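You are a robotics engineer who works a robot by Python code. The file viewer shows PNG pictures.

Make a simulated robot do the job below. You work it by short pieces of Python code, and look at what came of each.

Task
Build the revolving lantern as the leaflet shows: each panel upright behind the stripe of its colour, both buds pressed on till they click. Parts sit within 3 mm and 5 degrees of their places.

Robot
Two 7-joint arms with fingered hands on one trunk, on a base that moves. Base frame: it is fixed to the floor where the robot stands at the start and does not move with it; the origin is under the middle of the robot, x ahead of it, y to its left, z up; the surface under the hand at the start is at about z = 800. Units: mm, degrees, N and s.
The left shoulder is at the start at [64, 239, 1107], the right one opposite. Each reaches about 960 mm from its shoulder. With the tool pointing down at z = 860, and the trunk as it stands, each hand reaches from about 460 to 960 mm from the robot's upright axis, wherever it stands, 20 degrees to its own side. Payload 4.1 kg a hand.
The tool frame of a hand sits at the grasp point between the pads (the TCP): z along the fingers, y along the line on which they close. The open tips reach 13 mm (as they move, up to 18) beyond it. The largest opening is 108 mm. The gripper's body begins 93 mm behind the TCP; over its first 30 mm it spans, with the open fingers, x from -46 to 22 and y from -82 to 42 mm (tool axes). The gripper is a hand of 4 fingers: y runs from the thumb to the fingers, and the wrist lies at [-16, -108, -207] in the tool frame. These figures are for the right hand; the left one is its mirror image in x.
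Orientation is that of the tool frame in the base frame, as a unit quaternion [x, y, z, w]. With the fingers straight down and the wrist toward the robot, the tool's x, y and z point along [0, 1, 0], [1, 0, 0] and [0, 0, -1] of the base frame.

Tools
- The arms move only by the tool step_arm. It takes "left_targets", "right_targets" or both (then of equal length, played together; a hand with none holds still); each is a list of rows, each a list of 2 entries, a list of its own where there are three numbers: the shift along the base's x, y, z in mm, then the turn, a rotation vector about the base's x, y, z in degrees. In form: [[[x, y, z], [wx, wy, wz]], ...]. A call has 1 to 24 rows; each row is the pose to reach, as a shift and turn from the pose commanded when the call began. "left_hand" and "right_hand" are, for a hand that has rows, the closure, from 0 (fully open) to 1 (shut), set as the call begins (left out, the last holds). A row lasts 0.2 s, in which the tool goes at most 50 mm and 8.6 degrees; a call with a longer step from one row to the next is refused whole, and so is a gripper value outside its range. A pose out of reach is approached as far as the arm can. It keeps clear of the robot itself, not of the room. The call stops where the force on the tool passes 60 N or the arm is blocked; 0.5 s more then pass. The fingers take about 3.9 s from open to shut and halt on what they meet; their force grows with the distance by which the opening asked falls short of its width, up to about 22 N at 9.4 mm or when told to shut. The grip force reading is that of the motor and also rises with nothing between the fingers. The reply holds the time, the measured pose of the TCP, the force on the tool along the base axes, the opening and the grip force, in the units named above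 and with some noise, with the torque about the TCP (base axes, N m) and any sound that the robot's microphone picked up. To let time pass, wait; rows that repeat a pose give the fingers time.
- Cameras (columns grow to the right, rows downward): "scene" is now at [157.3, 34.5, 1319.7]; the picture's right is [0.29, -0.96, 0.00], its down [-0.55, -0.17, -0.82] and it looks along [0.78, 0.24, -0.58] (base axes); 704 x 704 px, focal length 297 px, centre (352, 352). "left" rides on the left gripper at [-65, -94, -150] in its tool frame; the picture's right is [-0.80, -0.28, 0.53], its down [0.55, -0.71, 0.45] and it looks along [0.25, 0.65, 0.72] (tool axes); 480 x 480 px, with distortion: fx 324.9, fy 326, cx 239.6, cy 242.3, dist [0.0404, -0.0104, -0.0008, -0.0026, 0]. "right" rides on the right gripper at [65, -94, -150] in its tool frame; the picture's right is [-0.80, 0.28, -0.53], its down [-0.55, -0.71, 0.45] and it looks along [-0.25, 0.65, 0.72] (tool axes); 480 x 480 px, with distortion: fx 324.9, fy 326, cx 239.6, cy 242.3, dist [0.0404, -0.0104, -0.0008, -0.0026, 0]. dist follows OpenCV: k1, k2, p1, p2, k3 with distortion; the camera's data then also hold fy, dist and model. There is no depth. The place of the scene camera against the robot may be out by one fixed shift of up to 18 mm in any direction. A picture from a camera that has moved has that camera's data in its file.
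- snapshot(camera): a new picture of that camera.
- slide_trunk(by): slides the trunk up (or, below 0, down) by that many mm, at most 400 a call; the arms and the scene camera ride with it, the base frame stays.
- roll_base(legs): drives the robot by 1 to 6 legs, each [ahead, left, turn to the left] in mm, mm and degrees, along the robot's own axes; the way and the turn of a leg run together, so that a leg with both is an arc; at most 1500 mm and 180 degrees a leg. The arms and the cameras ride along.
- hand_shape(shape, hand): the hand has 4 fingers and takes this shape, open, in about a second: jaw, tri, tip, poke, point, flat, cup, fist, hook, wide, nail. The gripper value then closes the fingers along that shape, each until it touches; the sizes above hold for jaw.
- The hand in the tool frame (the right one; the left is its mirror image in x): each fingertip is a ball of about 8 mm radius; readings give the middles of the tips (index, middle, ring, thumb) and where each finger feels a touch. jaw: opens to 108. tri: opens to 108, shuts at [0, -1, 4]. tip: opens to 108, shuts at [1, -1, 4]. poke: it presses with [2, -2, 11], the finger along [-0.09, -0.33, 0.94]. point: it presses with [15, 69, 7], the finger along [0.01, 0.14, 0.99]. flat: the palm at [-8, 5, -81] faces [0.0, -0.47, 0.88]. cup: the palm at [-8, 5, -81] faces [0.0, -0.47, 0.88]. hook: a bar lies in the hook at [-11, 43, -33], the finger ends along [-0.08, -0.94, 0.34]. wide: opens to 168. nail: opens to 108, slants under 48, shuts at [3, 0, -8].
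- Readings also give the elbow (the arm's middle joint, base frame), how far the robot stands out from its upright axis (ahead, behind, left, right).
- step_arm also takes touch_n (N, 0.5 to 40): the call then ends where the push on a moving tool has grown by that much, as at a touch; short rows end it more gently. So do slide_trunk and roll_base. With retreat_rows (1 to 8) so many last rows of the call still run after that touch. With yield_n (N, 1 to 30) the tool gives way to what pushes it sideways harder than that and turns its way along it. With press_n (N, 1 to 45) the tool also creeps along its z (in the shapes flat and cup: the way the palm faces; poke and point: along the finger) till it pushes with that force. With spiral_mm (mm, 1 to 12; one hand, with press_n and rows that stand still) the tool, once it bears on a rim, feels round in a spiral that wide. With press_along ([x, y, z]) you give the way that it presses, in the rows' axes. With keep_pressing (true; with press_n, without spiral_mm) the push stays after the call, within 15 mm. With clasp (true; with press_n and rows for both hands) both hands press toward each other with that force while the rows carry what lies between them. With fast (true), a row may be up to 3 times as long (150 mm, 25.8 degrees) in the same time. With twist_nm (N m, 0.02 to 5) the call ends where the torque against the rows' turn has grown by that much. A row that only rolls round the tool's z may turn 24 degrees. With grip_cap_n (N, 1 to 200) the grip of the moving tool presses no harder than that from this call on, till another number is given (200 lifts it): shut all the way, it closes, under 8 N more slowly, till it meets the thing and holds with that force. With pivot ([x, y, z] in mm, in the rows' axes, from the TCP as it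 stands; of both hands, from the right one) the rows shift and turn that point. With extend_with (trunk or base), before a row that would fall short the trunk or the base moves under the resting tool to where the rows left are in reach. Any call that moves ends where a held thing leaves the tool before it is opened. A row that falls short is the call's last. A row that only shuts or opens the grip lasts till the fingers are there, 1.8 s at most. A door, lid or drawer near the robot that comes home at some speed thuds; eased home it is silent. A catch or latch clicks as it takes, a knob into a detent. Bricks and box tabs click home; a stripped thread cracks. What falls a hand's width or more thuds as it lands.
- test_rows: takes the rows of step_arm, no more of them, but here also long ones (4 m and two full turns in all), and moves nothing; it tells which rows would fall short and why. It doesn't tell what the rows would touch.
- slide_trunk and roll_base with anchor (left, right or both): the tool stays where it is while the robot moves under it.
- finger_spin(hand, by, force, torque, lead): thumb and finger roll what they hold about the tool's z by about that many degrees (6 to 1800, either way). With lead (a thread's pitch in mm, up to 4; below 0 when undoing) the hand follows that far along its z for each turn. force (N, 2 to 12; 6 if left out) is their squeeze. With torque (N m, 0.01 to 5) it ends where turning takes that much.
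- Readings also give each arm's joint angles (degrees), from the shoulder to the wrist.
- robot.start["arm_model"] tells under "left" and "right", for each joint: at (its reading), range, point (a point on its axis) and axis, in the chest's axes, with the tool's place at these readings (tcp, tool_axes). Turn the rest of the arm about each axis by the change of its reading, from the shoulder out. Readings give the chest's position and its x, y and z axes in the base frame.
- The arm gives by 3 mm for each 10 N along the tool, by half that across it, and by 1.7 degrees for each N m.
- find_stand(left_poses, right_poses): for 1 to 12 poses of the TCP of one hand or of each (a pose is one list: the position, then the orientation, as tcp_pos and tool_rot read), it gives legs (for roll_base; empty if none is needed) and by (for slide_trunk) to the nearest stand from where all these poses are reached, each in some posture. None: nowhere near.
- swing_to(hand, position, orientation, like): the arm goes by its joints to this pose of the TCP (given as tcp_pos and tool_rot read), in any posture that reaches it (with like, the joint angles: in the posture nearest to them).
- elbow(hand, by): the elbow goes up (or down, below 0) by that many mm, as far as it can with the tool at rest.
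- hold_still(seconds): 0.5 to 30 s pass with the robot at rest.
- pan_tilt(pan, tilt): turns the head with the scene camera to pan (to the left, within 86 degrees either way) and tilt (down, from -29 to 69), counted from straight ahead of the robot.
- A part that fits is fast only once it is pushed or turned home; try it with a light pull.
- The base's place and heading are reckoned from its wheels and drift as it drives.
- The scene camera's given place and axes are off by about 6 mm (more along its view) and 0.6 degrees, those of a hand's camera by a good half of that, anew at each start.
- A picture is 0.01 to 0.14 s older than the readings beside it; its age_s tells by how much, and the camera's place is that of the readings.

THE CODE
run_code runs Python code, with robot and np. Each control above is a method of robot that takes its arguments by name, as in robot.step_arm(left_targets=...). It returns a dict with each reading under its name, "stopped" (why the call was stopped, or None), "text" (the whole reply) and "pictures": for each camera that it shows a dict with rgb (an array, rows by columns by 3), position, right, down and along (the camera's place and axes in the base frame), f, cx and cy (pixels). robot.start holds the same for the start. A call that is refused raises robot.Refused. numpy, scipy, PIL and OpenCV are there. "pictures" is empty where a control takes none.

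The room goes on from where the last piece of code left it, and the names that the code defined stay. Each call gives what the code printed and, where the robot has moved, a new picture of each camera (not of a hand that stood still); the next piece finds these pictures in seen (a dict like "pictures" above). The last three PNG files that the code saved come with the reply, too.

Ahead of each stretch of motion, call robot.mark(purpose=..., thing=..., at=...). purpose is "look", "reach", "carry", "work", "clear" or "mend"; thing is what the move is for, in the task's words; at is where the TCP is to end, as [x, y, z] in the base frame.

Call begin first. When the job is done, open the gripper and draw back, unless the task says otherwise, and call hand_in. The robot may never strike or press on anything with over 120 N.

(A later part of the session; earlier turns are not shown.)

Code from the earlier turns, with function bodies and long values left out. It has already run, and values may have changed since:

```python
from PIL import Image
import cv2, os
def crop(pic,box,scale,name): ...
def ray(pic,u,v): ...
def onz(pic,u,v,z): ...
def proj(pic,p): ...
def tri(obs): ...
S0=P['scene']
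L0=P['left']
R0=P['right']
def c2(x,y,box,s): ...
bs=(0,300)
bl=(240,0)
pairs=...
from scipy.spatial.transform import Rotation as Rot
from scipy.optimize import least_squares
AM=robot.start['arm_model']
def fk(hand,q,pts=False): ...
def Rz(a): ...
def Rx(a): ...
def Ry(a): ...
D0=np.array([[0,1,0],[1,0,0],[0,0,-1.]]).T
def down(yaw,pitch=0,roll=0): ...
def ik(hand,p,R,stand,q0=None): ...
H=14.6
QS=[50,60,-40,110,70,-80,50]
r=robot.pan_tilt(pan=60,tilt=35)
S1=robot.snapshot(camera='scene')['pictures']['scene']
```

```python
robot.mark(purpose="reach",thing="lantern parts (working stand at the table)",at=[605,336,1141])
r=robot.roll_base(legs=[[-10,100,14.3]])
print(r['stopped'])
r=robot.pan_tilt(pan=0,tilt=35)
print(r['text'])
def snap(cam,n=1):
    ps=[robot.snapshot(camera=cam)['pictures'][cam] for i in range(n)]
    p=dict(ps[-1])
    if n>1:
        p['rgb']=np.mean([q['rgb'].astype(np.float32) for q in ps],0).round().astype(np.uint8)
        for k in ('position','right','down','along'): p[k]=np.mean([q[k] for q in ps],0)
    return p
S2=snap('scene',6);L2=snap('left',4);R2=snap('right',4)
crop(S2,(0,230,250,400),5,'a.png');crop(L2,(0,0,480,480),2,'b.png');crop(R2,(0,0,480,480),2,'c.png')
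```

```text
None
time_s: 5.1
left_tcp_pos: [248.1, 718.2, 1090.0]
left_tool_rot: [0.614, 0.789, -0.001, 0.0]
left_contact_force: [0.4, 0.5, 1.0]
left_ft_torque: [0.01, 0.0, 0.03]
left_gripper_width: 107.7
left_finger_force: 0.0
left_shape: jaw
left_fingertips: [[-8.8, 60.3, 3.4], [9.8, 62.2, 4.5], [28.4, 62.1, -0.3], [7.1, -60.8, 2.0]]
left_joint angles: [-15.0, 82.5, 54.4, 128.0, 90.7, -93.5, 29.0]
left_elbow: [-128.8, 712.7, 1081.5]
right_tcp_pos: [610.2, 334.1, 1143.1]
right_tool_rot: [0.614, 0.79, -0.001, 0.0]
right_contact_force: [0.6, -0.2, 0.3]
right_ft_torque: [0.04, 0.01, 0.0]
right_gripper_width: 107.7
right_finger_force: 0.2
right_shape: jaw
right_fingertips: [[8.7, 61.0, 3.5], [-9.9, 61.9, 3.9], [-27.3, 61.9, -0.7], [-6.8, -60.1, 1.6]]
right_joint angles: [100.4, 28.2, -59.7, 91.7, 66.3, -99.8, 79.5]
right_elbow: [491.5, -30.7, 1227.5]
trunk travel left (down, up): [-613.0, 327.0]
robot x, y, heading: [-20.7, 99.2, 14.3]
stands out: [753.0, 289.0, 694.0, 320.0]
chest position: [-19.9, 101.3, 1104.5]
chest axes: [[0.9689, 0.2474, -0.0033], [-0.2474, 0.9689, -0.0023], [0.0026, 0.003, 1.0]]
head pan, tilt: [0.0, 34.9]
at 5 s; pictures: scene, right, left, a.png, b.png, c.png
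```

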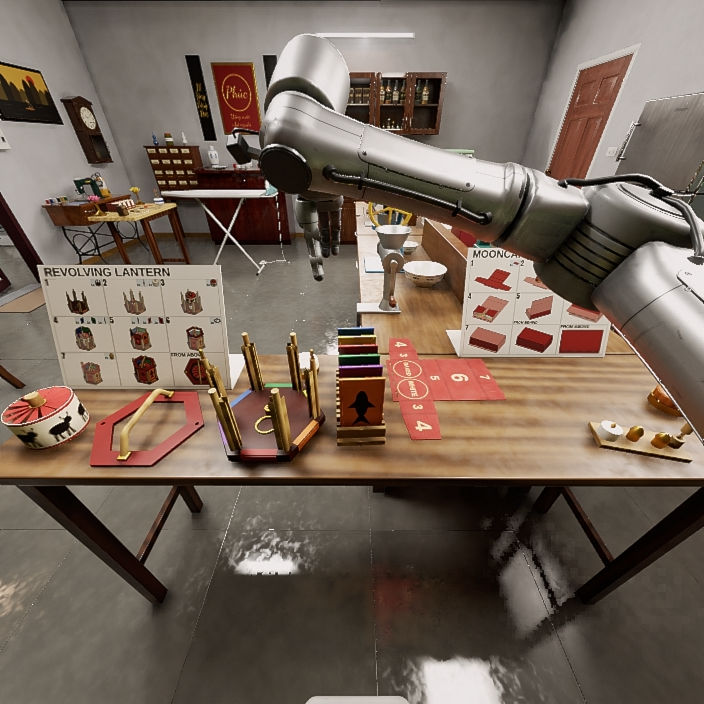

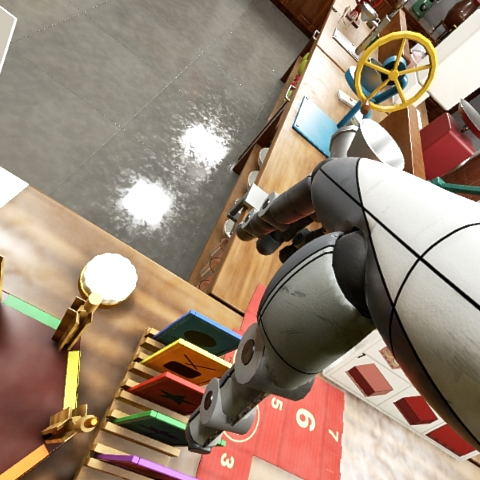

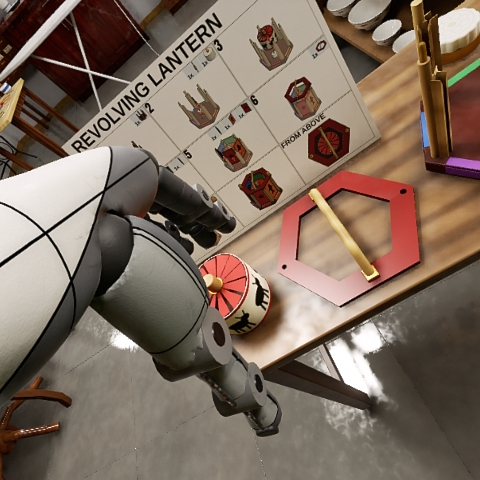

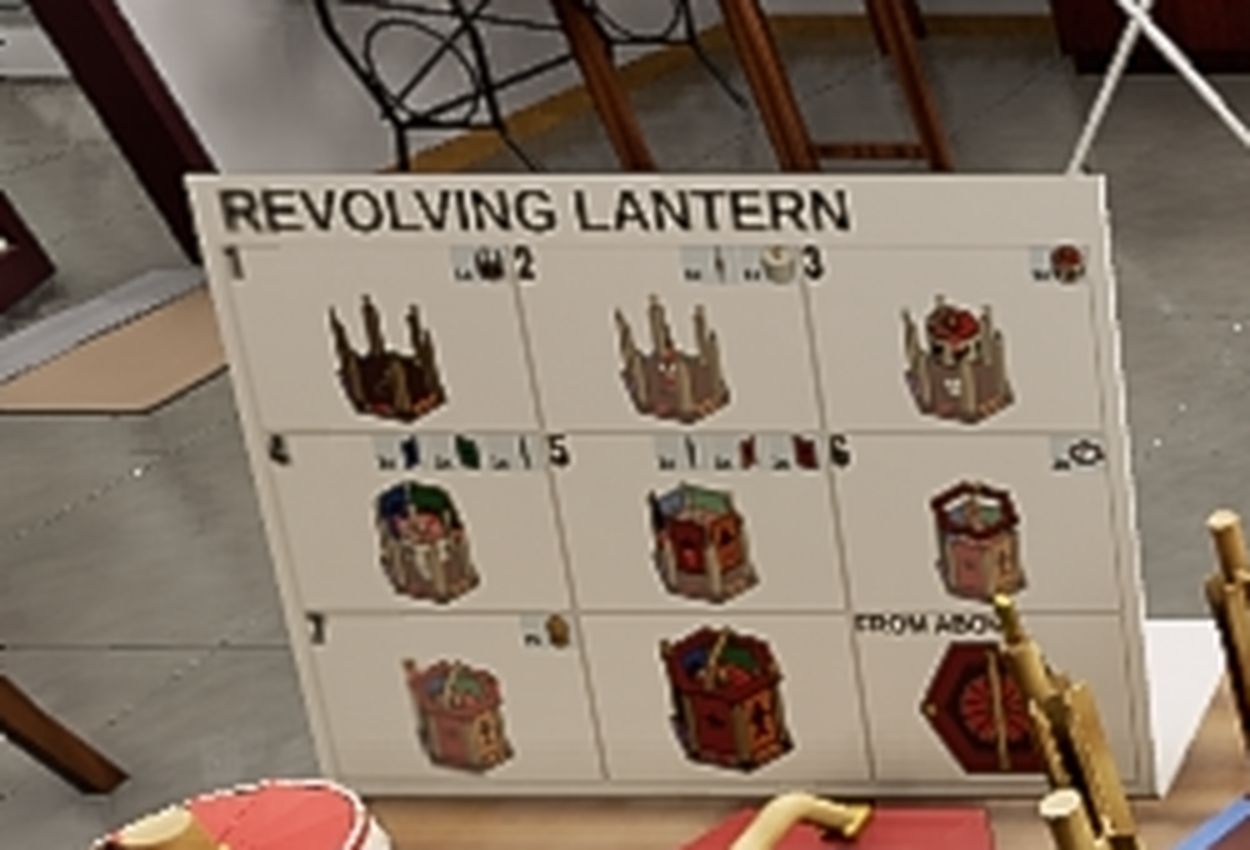

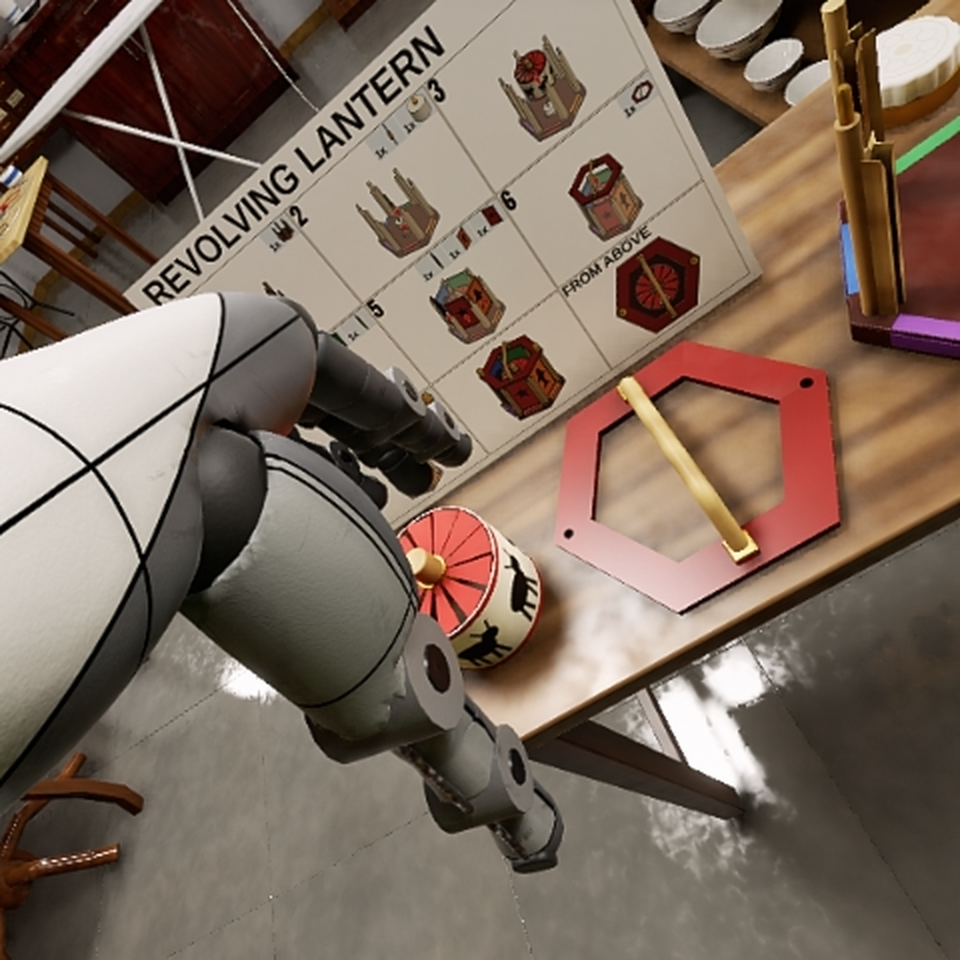

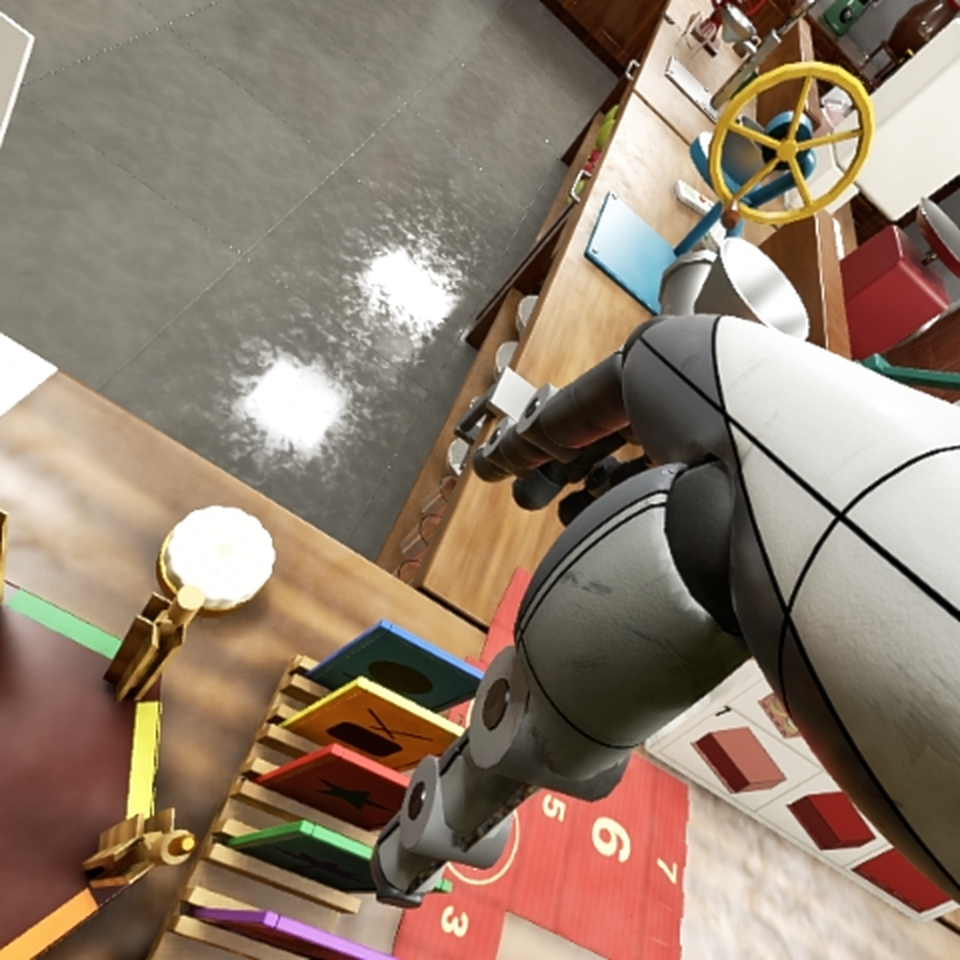

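```python
def rcrop(pic,c,half,ang,scale,gamma=1):
    n=int(2*half*scale)
    M=cv2.getRotationMatrix2D(c,ang,scale);M[:,2]+=np.array([n/2,n/2])-c
    a=cv2.warpAffine(pic['rgb'],M,(n,n),flags=cv2.INTER_LANCZOS4)
    return (255*(a/255.)**gamma).astype(np.uint8)
row1=np.hstack([rcrop(L0,(58,384),35,-38,7,.6),rcrop(L2,(200,108),35,-35,7,.8),rcrop(L2,(272,45),35,-35,7,.7)])
row2=np.hstack([rcrop(L2,(232,140),35,-35,7,.6),rcrop(L2,(260,188),35,-35,7,.6),rcrop(L2,(329,142),35,-35,7,.6)])
Image.fromarray(np.vstack([row1,row2])).save('a.png')
crop(S2,(580,400,704,480),8,'b.png')
crop(S2,(185,315,400,470),6,'c.png')
```

```text
at 5 s; pictures: a.png, b.png, c.png
```

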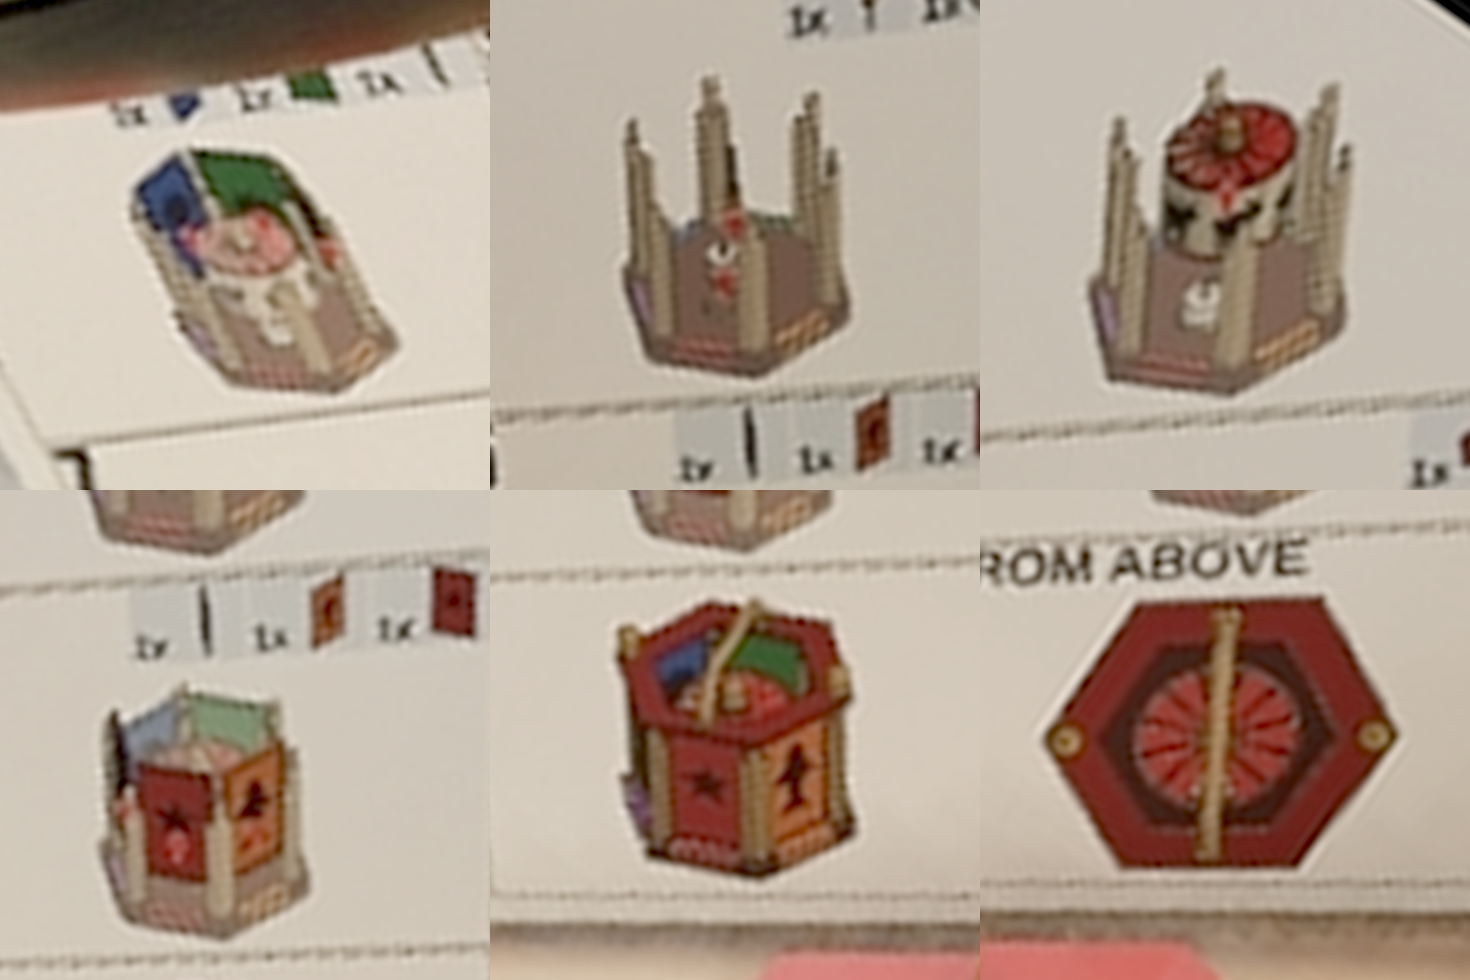

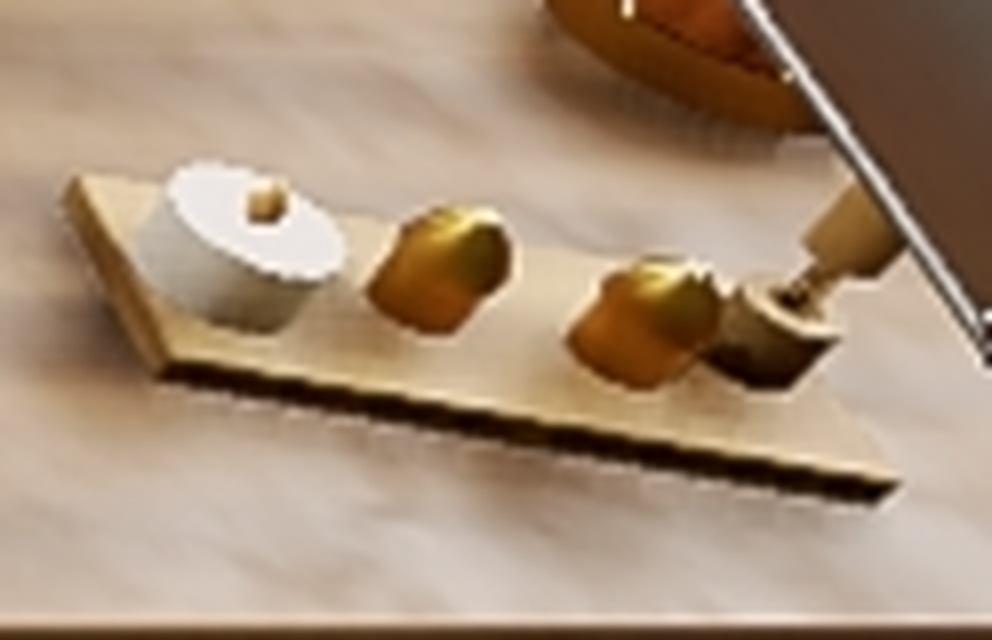

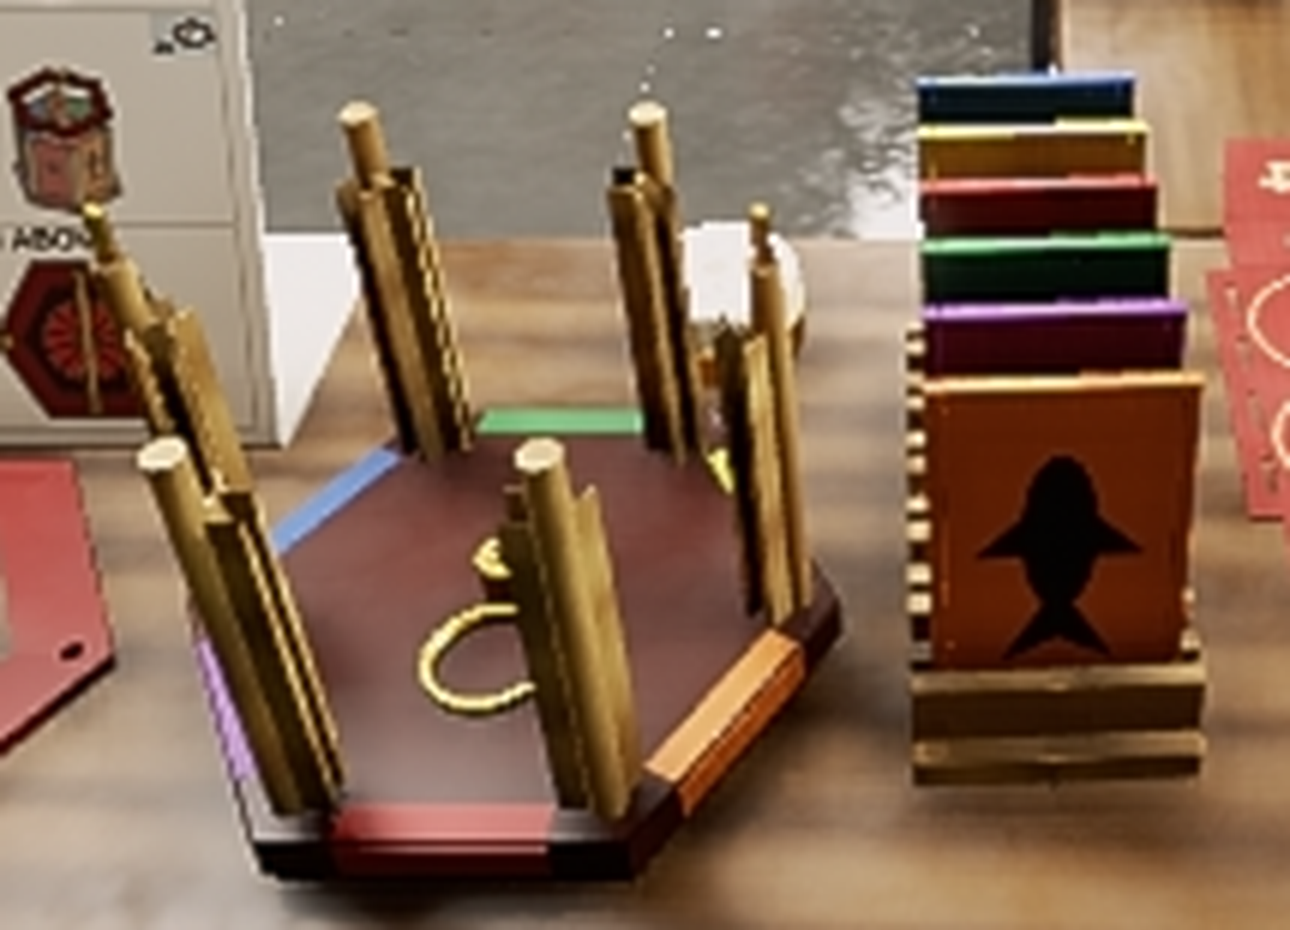

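```python
from PIL import ImageDraw
def show(pic,box,scale,name=None,pts=(),lines=(),grid=0,gamma=1):
    a=pic['rgb']
    if gamma!=1: a=(255*(a/255.)**gamma).astype(np.uint8)
    im=Image.fromarray(a).crop(box)
    im=im.resize((int(im.width*scale),int(im.height*scale)),Image.BICUBIC)
    d=ImageDraw.Draw(im)
    f=lambda uv:((uv[0]+.5-box[0])*scale-.5,(uv[1]+.5-box[1])*scale-.5)
    if grid:
        for u in range((box[0]//grid+1)*grid,box[2],grid):
            x=f((u,0))[0];d.line([x,0,x,8],fill='cyan');d.text((x+2,8),str(u),fill='cyan')
        for v in range((box[1]//grid+1)*grid,box[3],grid):
            y=f((0,v))[1];d.line([0,y,8,y],fill='cyan');d.text((10,y-5),str(v),fill='cyan')
    for p in pts:
        x,y=f(proj(pic,p) if len(p)==3 else p);d.line([x-4,y,x+4,y],fill=(0,255,255));d.line([x,y-4,x,y+4],fill=(0,255,255))
    for L in lines:
        q=[f(a) for a in proj(pic,L)];d.line(q,fill=(0,255,0),width=1)
    if name: im.save(name)
    return im
def pose(r,h): return np.array(r[h+'_tcp_pos'],float),Rot.from_quat(r[h+'_tool_rot']).as_matrix()
r2=r
p,R=pose(r,'right')
tp=[p+R@np.array(t) for t in r['right_fingertips']]+[p,p+R@[65,-94,-150],p+R@[-16,-108,-207]]
box=lambda p,R,z:[p+R@np.array(t) for t in [(-46,-82,z),(22,-82,z),(22,42,z),(-46,42,z),(-46,-82,z)]]
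show(S2,(210,20,400,290),4,'a.png',pts=tp,lines=[box(p,R,-93),box(p,R,-123)])
p,R=pose(robot.start,'left')
tp=[p+R@np.array(t) for t in r['left_fingertips']]+[p,p+R@[-65,-94,-150],p+R@[16,-108,-207]]
show(S1,(270,100,440,300),5,'b.png',pts=tp)
for pic,rr,h in [(R0,robot.start,'right'),(R2,r2,'right'),(L0,robot.start,'left'),(L2,r2,'left')]:
    p,R=pose(rr,h);print(R.T@(pic['position']-p), 100*R.T@pic['along'],100*R.T@pic['right'])
s=robot.snapshot(camera='right');print(s.keys());print(s['text'])
```

```text
[  66.   -92.6 -151.3] [-24.9  65.   71.8] [-79.8  28.3 -53.2]
[  66.8  -94.1 -150.1] [-24.9  64.9  71.9] [-79.7  28.4 -53.3]
[ -67.3  -95.2 -151.4] [24.9 64.8 72. ] [-79.9 -28.3  53.1]
[ -67.2  -94.9 -151.5] [25.  64.9 71.8] [-79.9 -28.   53.2]
dict_keys(['stopped', 'text', 'taken', 'pictures'])
taken
at 5 s; pictures: a.png, b.png
```

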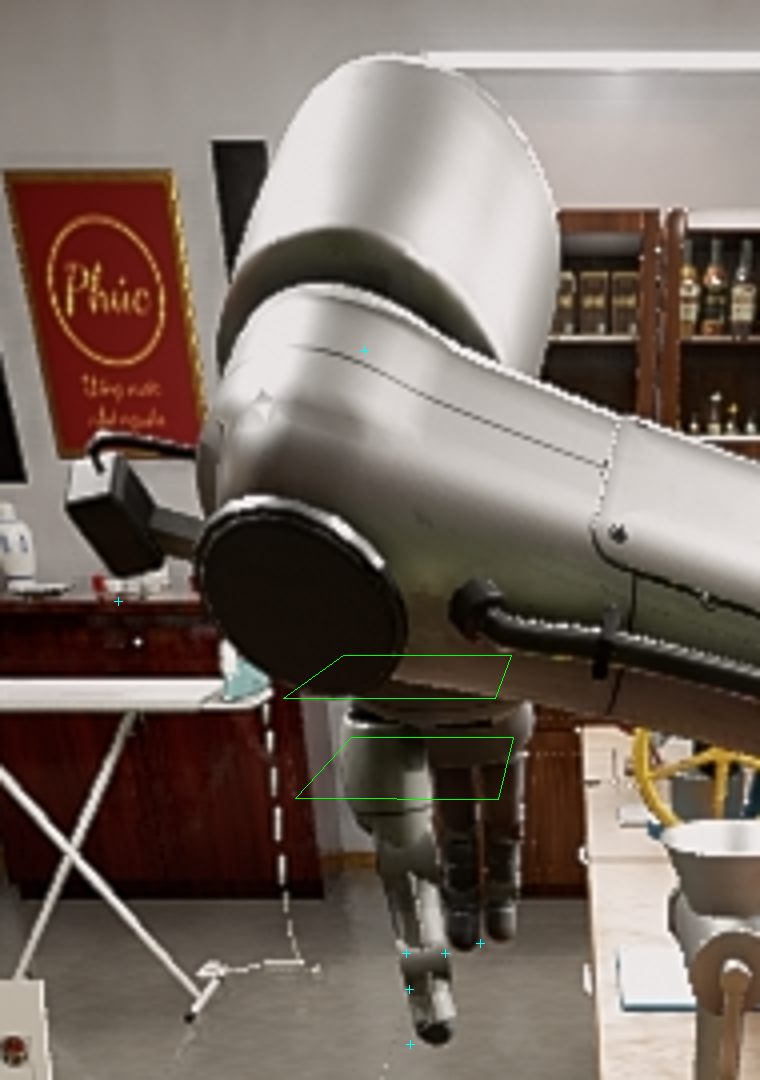

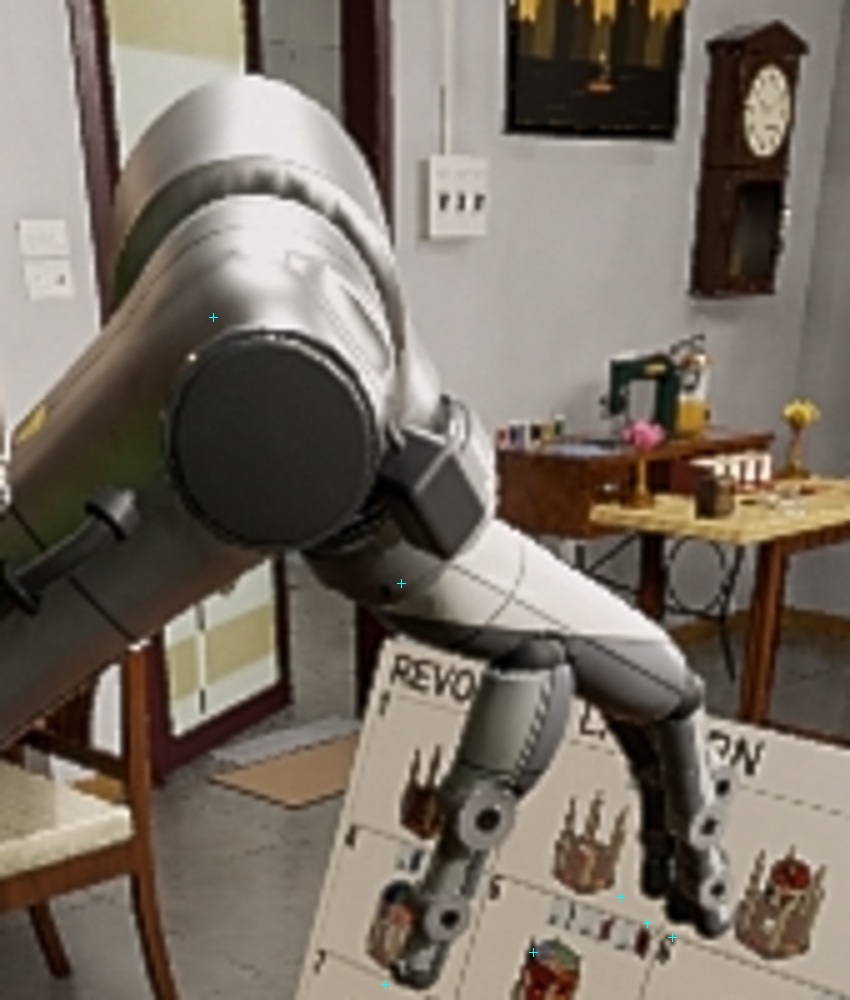

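```python
for nm,pic,cam,ep in [('S0',S0,'scene',0),('S1',S1,'scene',0),('L0',L0,'left',0),('R0',R0,'right',0),('S2',S2,'scene',1),('L2',L2,'left',1),('R2',R2,'right',1)]:
    pic['cam']=cam;pic['ep']=ep;pic['name']=nm
OBS=[]
def add(pic,box,s,d,w=1):
    for n,a in d.items(): OBS.append((pic,n,np.array(c2(*a,box,s)),w))
for n,(a,b) in pairs.items():
    if 'stripe' in n: continue
    add(S0,bs,3,{n:a});add(L0,bl,3,{n:b})
add(S0,bs,3,dict(holeR=(494,344),holeL=(231,333),knob=(27,249)))
add(L0,(0,220),3,dict(holeR=(907,383),holeL=(593,682)))
add(L0,bl,3,dict(socket=(411,745),ring=(482,807),yellowTL=(433,209),yellowTR=(588,38),redTR=(682,41)))
add(S2,(185,315),6,dict(postFL=(162,455),postFR=(539,455),postBL=(357,116),postBR=(647,114),pinL=(93,209),pinR=(759,210),ring=(483,657),socket=(502,557),blueTL=(919,83),blueTR=(1134,76),yellowTL=(920,131),yellowTR=(1145,125),redTL=(921,186),redTR=(1157,180),greenTL=(922,244),purpleTL=(924,311),holeR=(71,651)))
add(L2,(0,0),2,dict(holeR=(807,383),holeL=(568,533),pinL=(843,88),postBL=(832,5),knob=(417,562)))
add(R2,(0,0),2,dict(postBR=(191,598),pinR=(187,843),blueTL=(385,623),yellowTL=(362,679),redTL=(334,744),greenTL=(305,823),purpleTL=(270,914)))
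add(S1,(280,210),5,dict(holeR=(527,831),holeL=(266,677),knob=(148,497),postFL=(631,713),postBL=(872,556),postFR=(868,838),pinL=(668,543)))
add(S0,(520,370),5,dict(flame=(283,305),trayFL=(208,408),trayFR=(681,508),trayBL=(174,289),bud1=(408,322),bud2=(540,360)))
add(S2,(580,400),8,dict(flame=(274,191),trayFL=(168,362),trayFR=(900,481),trayBL=(77,175),bud1=(482,216),bud2=(694,268)))
KNOWN=[]
def addtip(pic,rr,h,i,uv):
    p,R=pose(rr,h);KNOWN.append((pic,p+R@np.array(rr[h+'_fingertips'][i]),np.array(uv)))
for i,a in [(3,(433,1020)),(1,(461,930)),(2,(502,920))]: addtip(S2,r2,'right',i,c2(*a,(210,20),4))
for i,a in [(3,(412,965)),(0,(712,915)),(2,(655,880))]: addtip(S1,robot.start,'left',i,c2(*a,(270,100),5))
CAL={c:np.zeros(6) for c in ('scene','left','right')};CAL['shift']=np.zeros(3);CAL['odo']=np.zeros(3)
def cor(pic,C=None):
    C=CAL if C is None else C
    c=C[pic['cam']];A=np.stack([pic['right'],pic['down'],pic['along']],1)
    o=pic['position']+A@c[:3];A=A@cv2.Rodrigues(np.radians(c[3:]))[0]
    if pic['cam']=='scene': o=o+(Rz(14) if pic['ep'] else np.eye(3))@C['shift']
    if pic['ep']==0:
        Q=cv2.Rodrigues(np.radians([0,0,C['odo'][2]]))[0];o=Q@o+[C['odo'][0],C['odo'][1],0];A=Q@A
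    q=dict(pic);q.update(position=o,right=A[:,0],down=A[:,1],along=A[:,2]);return q
PT={}
def ba(verbose=True):
    names=sorted({n for _,n,_,_ in OBS if sum(m==n for _,m,_,_ in OBS)>1})
    X0=[tri([(cor(p),*uv) for p,m,uv,w in OBS if m==n])[0] for n in names]
    pics={id(o[0]):o[0] for o in OBS+KNOWN}
    grp={k:([names.index(n) for p,n,uv,w in OBS if id(p)==k and n in names],np.array([uv for p,n,uv,w in OBS if id(p)==k and n in names]),np.array([w for p,n,uv,w in OBS if id(p)==k and n in names])) for k in pics}
    def un(x): return dict(scene=x[:6],left=x[6:12],right=x[12:18],shift=x[18:21],odo=x[21:24]),x[24:].reshape(-1,3)
    sg=np.r_[4,4,6,.4,.4,.4,2,2,3,.25,.25,.25,2,2,3,.25,.25,.25,9,9,9,3,3,.4]
    def f(x):
        C,X=un(x);cp={k:cor(p,C) for k,p in pics.items()};res=[x[:24]/sg]
        for k,(ix,uv,w) in grp.items():
            if len(ix): res.append(((proj(cp[k],X[ix]).reshape(-1,2)-uv)*w[:,None]/.5).ravel())
        for p,Xk,uv in KNOWN: res.append((proj(cp[id(p)],Xk)-uv)/1.5)
        return np.concatenate(res)
    s=least_squares(f,np.r_[CAL['scene'],CAL['left'],CAL['right'],CAL['shift'],CAL['odo'],np.ravel(X0)],loss='soft_l1')
    C,X=un(s.x);CAL.update(C);PT.update(zip(names,X))
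    for k,v in CAL.items(): print(k,np.round(v,2).tolist())
    if verbose:
        for n in names: print(n,PT[n],[round(float(np.linalg.norm(proj(cor(p),PT[n])-uv)),1) for p,m,uv,w in OBS if m==n])
ba()
p,R=pose(r2,'right');show(R2,(160,190,340,470),3,'a.png',pts=[p+R@np.array(t) for t in r2['right_fingertips']]+[p])
```

```text
scene [-2.54, 0.99, 2.41, 0.12, -0.13, 0.2]
left [0.6, 1.85, -3.19, -0.04, 0.21, 0.33]
right [1.55, -0.74, 1.06, 0.09, -0.04, -0.03]
shift [-1.05, 7.23, -10.56]
odo [-0.79, 2.76, 0.04]
blueTL [692.9 328.  962. ] [0.7, 0.5, 0.0, 0.6]
blueTR [715.4 249.2 963.1] [0.6, 0.3, 0.2]
bud1 [ 641.5 -288.4  862.2] [0.1, 0.1]
bud2 [ 633.3 -326.2  864.1] [0.2, 0.2]
flame [ 653.8 -256.2  847.6] [0.2, 0.2]
greenTL [591.  296.7 962.4] [0.3, 0.3, 0.2, 0.2]
holeL [428.8 791.4 808.6] [0.2, 0.1, 0.4, 0.9]
holeR [478.3 591.  807.7] [0.4, 0.3, 0.4, 0.2, 0.6]
knob [397.3 877.8 897.8] [0.1, 0.1, 0.4]
pinL [502.5 536.2 996. ] [0.3, 0.1, 0.2, 0.2, 0.4]
pinR [551.  336.6 996.2] [0.9, 0.4, 0.3, 0.5]
postBL [601.1 508.3 976.4] [0.1, 0.2, 0.7, 0.7, 0.2]
postBR [624.  407.8 977.4] [0.2, 0.5, 0.2, 0.3]
postFL [428.5 465.3 976.1] [0.5, 0.0, 0.6, 0.0]
postFR [453.2 365.3 975.5] [0.6, 0.0, 0.3, 0.3]
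purpleTL [557.2 285.7 962.3] [0.1, 0.1]
redTL [625.1 307.8 962.2] [0.5, 0.9, 0.3, 0.6]
redTR [647.3 227.9 962.8] [0.1, 0.1]
ring [493.6 429.  832.8] [0.3, 0.5]
socket [527.  436.8 846.1] [0.2, 0.4]
trayBL [ 683.5 -235.5  816.2] [0.0, 0.0]
trayFL [ 619.8 -233.2  817.3] [0.2, 0.2]
trayFR [ 628.1 -392.   811.6] [0.3, 0.3]
yellowTL [659.8 317.5 961.4] [0.3, 0.3, 0.1]
yellowTR [681.8 238.6 963.1] [0.0, 0.1]
at 5 s; pictures: a.png
```

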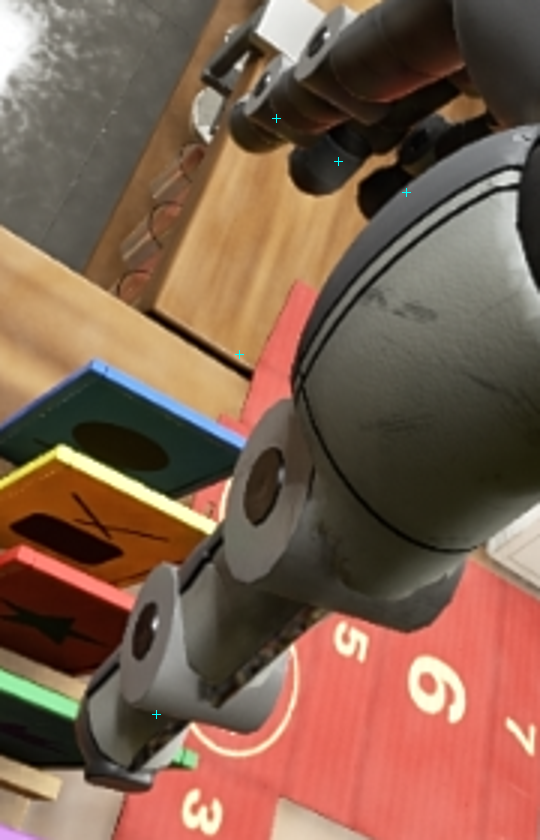

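```python
def chest(r): return np.array(r['chest position']),np.array(r['chest axes']).T
def fkw(hand,q,r):
    m=AM[hand];R=np.eye(3);t=np.zeros(3);ps=[];ax=[]
    c,A=chest(r)
    for i in range(7):
        a=np.array(m['axis'][i]);p=np.array(m['point'][i])
        ps.append(c+A@(R@p+t));ax.append(A@R@a)
        Ri=cv2.Rodrigues(a/np.linalg.norm(a)*np.radians(q[i]-m['at'][i]))[0]
        t=R@(p-Ri@p)+t;R=R@Ri
    return c+A@(R@np.array(m['tcp'])+t),A@R@np.array(m['tool_axes']).T,np.array(ps),np.array(ax)
for pic,rr,h,uv in [(S2,r2,'right',c2(302,595,(210,20),4)),(S0,robot.start,'right',(423,168)),(S1,robot.start,'left',c2(270,442,(270,100),5))]:
    t,R,ps,ax=fkw(h,rr[h+'_joint angles'],rr);p,R_=pose(rr,h);ps=ps+(p-t)
    o,d=ray(cor(pic),*uv)
    sol=np.linalg.lstsq(np.stack([ax[5],-d],1),o-ps[5],rcond=None)
    print(h,'model off',p-t,'along axis6, range',sol[0],'miss',np.sqrt(sol[1]),'tool',R_.T@(ps[5]+ax[5]*sol[0][0]-p), 'wrist',R_.T@(ps[5]-p))
    print(ps[3:],ax[4]*100)
t,R,ps,ax=fkw('right',r2['right_joint angles'],r2);p,R_=pose(r2,'right');ps=ps+(p-t)
show(cor(S2),(210,20,704,340),2.5,'a.png',pts=list(ps[3:]),lines=[[ps[5]-120*ax[5],ps[5]+120*ax[5]],ps[3:],box(p,R_,-93),box(p,R_,-123)])
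t,R,ps,ax=fkw('left',robot.start['left_joint angles'],robot.start);p,R_=pose(robot.start,'left');ps=ps+(p-t)
show(cor(S1),(100,90,440,360),3,'b.png',pts=list(ps[3:]),lines=[[ps[5]-120*ax[5],ps[5]+120*ax[5]],ps[3:]])
```

```text
right model off [ 3.8  3.4 -0.6] along axis6, range [-102.7  326. ] miss [0.9] tool [   2.3 -189.1 -145.9] wrist [ -16.6 -108.6 -206.7]
[[ 492.   -27.2 1223.1]
 [ 501.4   77.5 1256.4]
 [ 509.4  291.5 1350. ]
 [ 541.4  299.7 1306. ]] [-19.9  94.9  24.5]
right model off [ 2.8  2.6 -3.3] along axis6, range [-102.9  326.4] miss [3.7] tool [   2.2 -189.4 -145.5] wrist [ -16.7 -108.8 -206.6]
[[ 466.2 -248.  1221.3]
 [ 501.  -148.7 1254.6]
 [ 561.3   56.8 1348.2]
 [ 594.4   56.8 1304.2]] [ 4.1 96.9 24.5]
left model off [ 4.   3.  -3.7] along axis6, range [104.1 386.9] miss [3.2] tool [ -75.3 -148.8 -176.3] wrist [  15.8 -108.6 -206.9]
[[  50.5  624.9 1078.3]
 [ 132.1  601.4 1148.5]
 [ 305.4  549.6 1296.6]
 [ 338.6  549.7 1252.7]] [-66.   48.4 -57.4]
at 5 s; pictures: a.png, b.png
```

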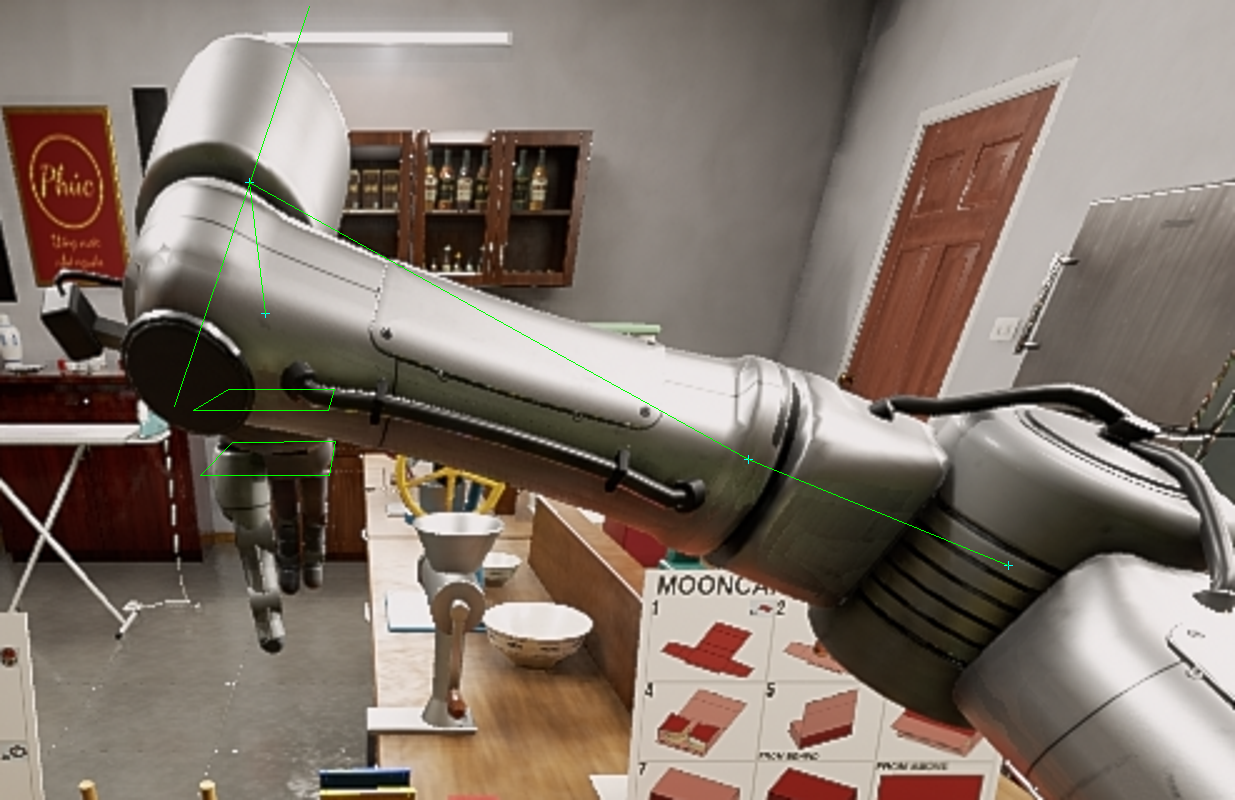

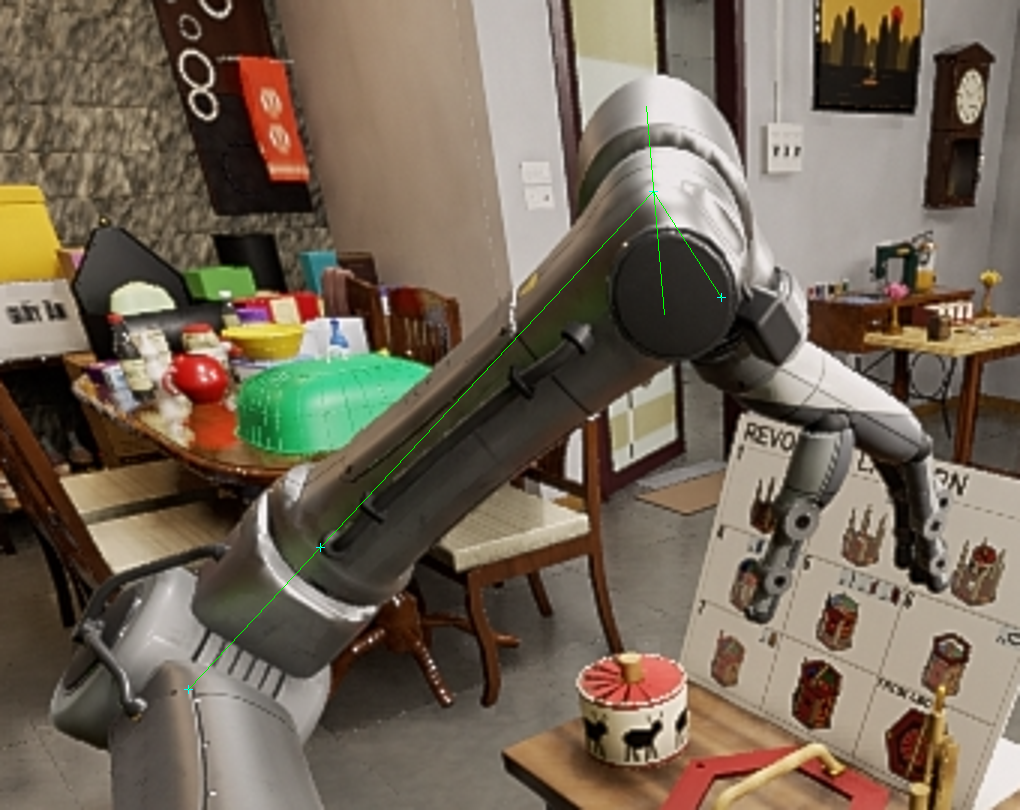

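```python
from scipy.interpolate import PchipInterpolator, CubicSpline
LAST=r2
def ypr(R):
    M=R@D0.T
    return Rot.from_matrix(M).as_euler('ZYX',degrees=True)
def brief(r,hs=('right',)):
    for h in hs:
        p,R=pose(r,h)
        print(h,'t',r['time_s'],'p',p,'ypr',ypr(R),'F',r[h+'_contact_force'],'T',r[h+'_ft_torque'],'w',r[h+'_gripper_width'],'gf',r[h+'_finger_force'],'stop',r['stopped'])
        print('   tips',r[h+'_fingertips'],'q',r[h+'_joint angles'],'chest z',r['chest position'][2])
    std=set(robot.start.keys())
    for k in r:
        if k not in std: print('   ',k,':',r[k])
def mkrows(h,wps,Rt=None,step=36,rstep=6.5,nmin=2,rspan=(0,1),blend=40,ease=True):
    p0,R0_=pose(LAST,h)
    W=np.array([p0]+[np.array(w,float) for w in np.atleast_2d(wps)])
    pts=[W[0]]
    for i in range(1,len(W)-1):
        a,b,c=W[i-1:i+2];d=min(blend,.5*np.linalg.norm(b-a),.5*np.linalg.norm(c-b))
        s=b+(a-b)/np.linalg.norm(a-b)*d;e=b+(c-b)/np.linalg.norm(c-b)*d
        pts+=[(1-t)**2*s+2*t*(1-t)*b+t*t*e for t in np.linspace(0,1,9)]
    pts=np.array(pts+[W[-1]]);sl=np.r_[0,np.cumsum(np.linalg.norm(np.diff(pts,axis=0),axis=1)+1e-9)]
    rv=np.zeros(3) if Rt is None else Rot.from_matrix(Rt@R0_.T).as_rotvec(degrees=True)
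    need=max(sl[-1]/step,np.linalg.norm(rv)/rstep/(rspan[1]-rspan[0]))
    for n in range(nmin,25):
        k=np.arange(n);v=np.minimum(1,np.minimum(k+1,n-k)/2.5) if ease else np.ones(n)
        if v.sum()>=need: break
    s=np.cumsum(v)/v.sum()
    return [[[float(np.interp(a*sl[-1],sl,pts[:,j])-p0[j]) for j in range(3)],(rv*np.clip((a-rspan[0])/(rspan[1]-rspan[0]),0,1)).tolist()] for a in s]
def act(h,rows,grip=None,quiet=False,**kw):
    global LAST
    a={h+'_targets':rows}
    if grip is not None: a[h+'_hand']=float(grip)
    r=robot.step_arm(**a,**kw);LAST=r
    if not quiet: brief(r,(h,))
    return r
def test(h,rows):
    t=robot.test_rows(**{h+'_targets':rows});print('test:',t['text']);return t
def mark(purpose,thing,at): robot.mark(purpose=purpose,thing=thing,at=[round(float(a),1) for a in at])
def shot(cam,name,n=4):
    p=snap(cam,n);p.update(cam=cam,ep=1,name=name,r=LAST);globals()[name]=p;return p
tgt=(640,-240,975)
rows=mkrows('right',[(620,0,1100),tgt],down(0),step=40,blend=150)
t=test('right',rows);print(len(rows),t.keys())
```

```text
test: every row is in reach
right fingertips at the last pose, as now bent (base frame): [[700.0, -232.0, 971.0], [701.0, -251.0, 971.0], [701.0, -269.0, 975.0], [578.0, -248.0, 973.0]]
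17 dict_keys(['stopped', 'text', 'every row is in reach', 'right fingertips at the last pose, as now bent (base frame)', 'pictures'])
at 5 s; pictures: scene
```

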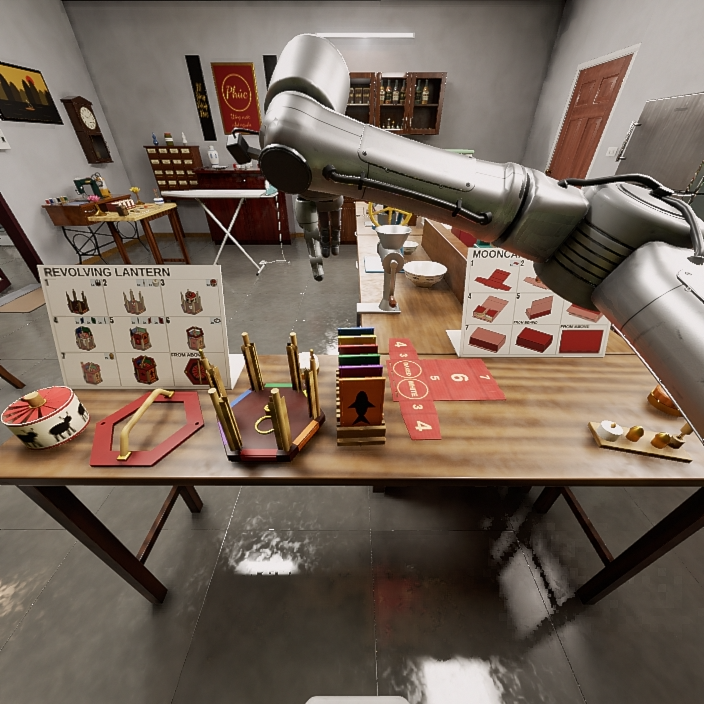

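```python
mark("reach","candle",(654,-256,828))
r=robot.pan_tilt(pan=-42,tilt=35)
r=robot.hand_shape(shape='tri',hand='right');LAST=r;brief(r)
shot('scene','S3')
c=proj(cor(S3),(640,-320,830)).astype(int);print(c)
show(S3,(c[0]-60,c[1]-50,c[0]+60,c[1]+40),8,'a.png',grid=10)
```

```text
right t 7.5 p [ 610.2  334.1 1143.1] ypr [14.3  0.1 -0.1] F [-0.6, 0.5, 1.0] T [0.04, 0.0, -0.02] w 105.3 gf 0.0 stop None
   tips [[10.8, 61.6, 3.3], [-9.9, 61.9, 3.9], [-26.7, -8.0, -56.7], [-6.8, -60.1, 1.6]] q [100.4, 28.2, -59.7, 91.7, 66.3, -99.8, 79.5] chest z 1104.5
[392 361]
at 8 s; pictures: scene, a.png
```

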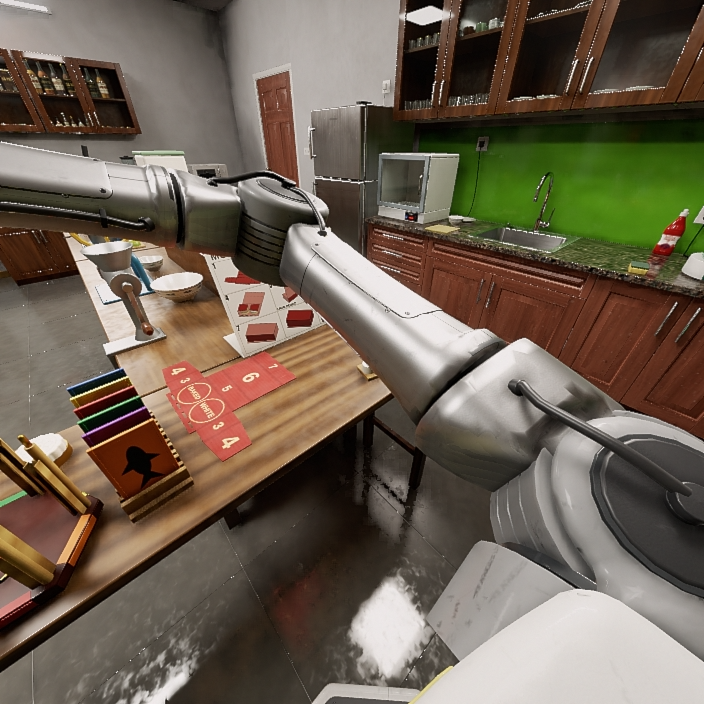

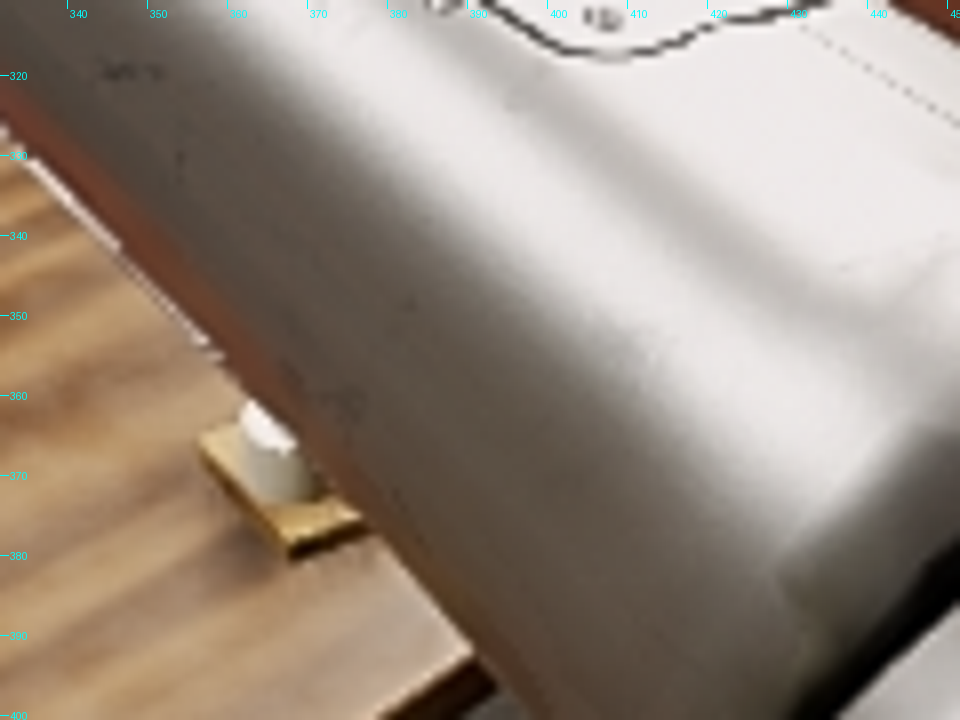

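```python
rows=mkrows('right',[(620,0,1100),tgt],down(0),step=40,blend=150)
r=act('right',rows,grip=0.4)
shot('right','R4');shot('scene','S4')
show(cor(R4),(100,200,380,480),4,'a.png',grid=20,pts=[PT['flame'],PT['trayFL'],PT['trayBL']])
show(cor(S4),(330,260,470,410),6,'b.png',grid=10,pts=[PT['flame'],PT['trayFL'],PT['trayBL'],PT['trayFR']])
```

```text
right t 11.9 p [ 639.4 -240.9  974.8] ypr [ 0.2 -0.2 -0.2] F [0.4, -0.6, 0.6] T [0.02, -0.01, -0.01] w 64.0 gf 0.1 stop None
   tips [[9.2, 39.5, 3.8], [-9.6, 39.4, 3.1], [-27.7, -8.1, -59.6], [-4.5, -39.3, 2.7]] q [47.7, 105.4, -51.8, 126.3, 66.4, -56.2, 64.1] chest z 1105.7
    right joints allow a turn about the tool's z of : [120.0, -210.0]
at 12 s; pictures: scene, right, a.png, b.png
```

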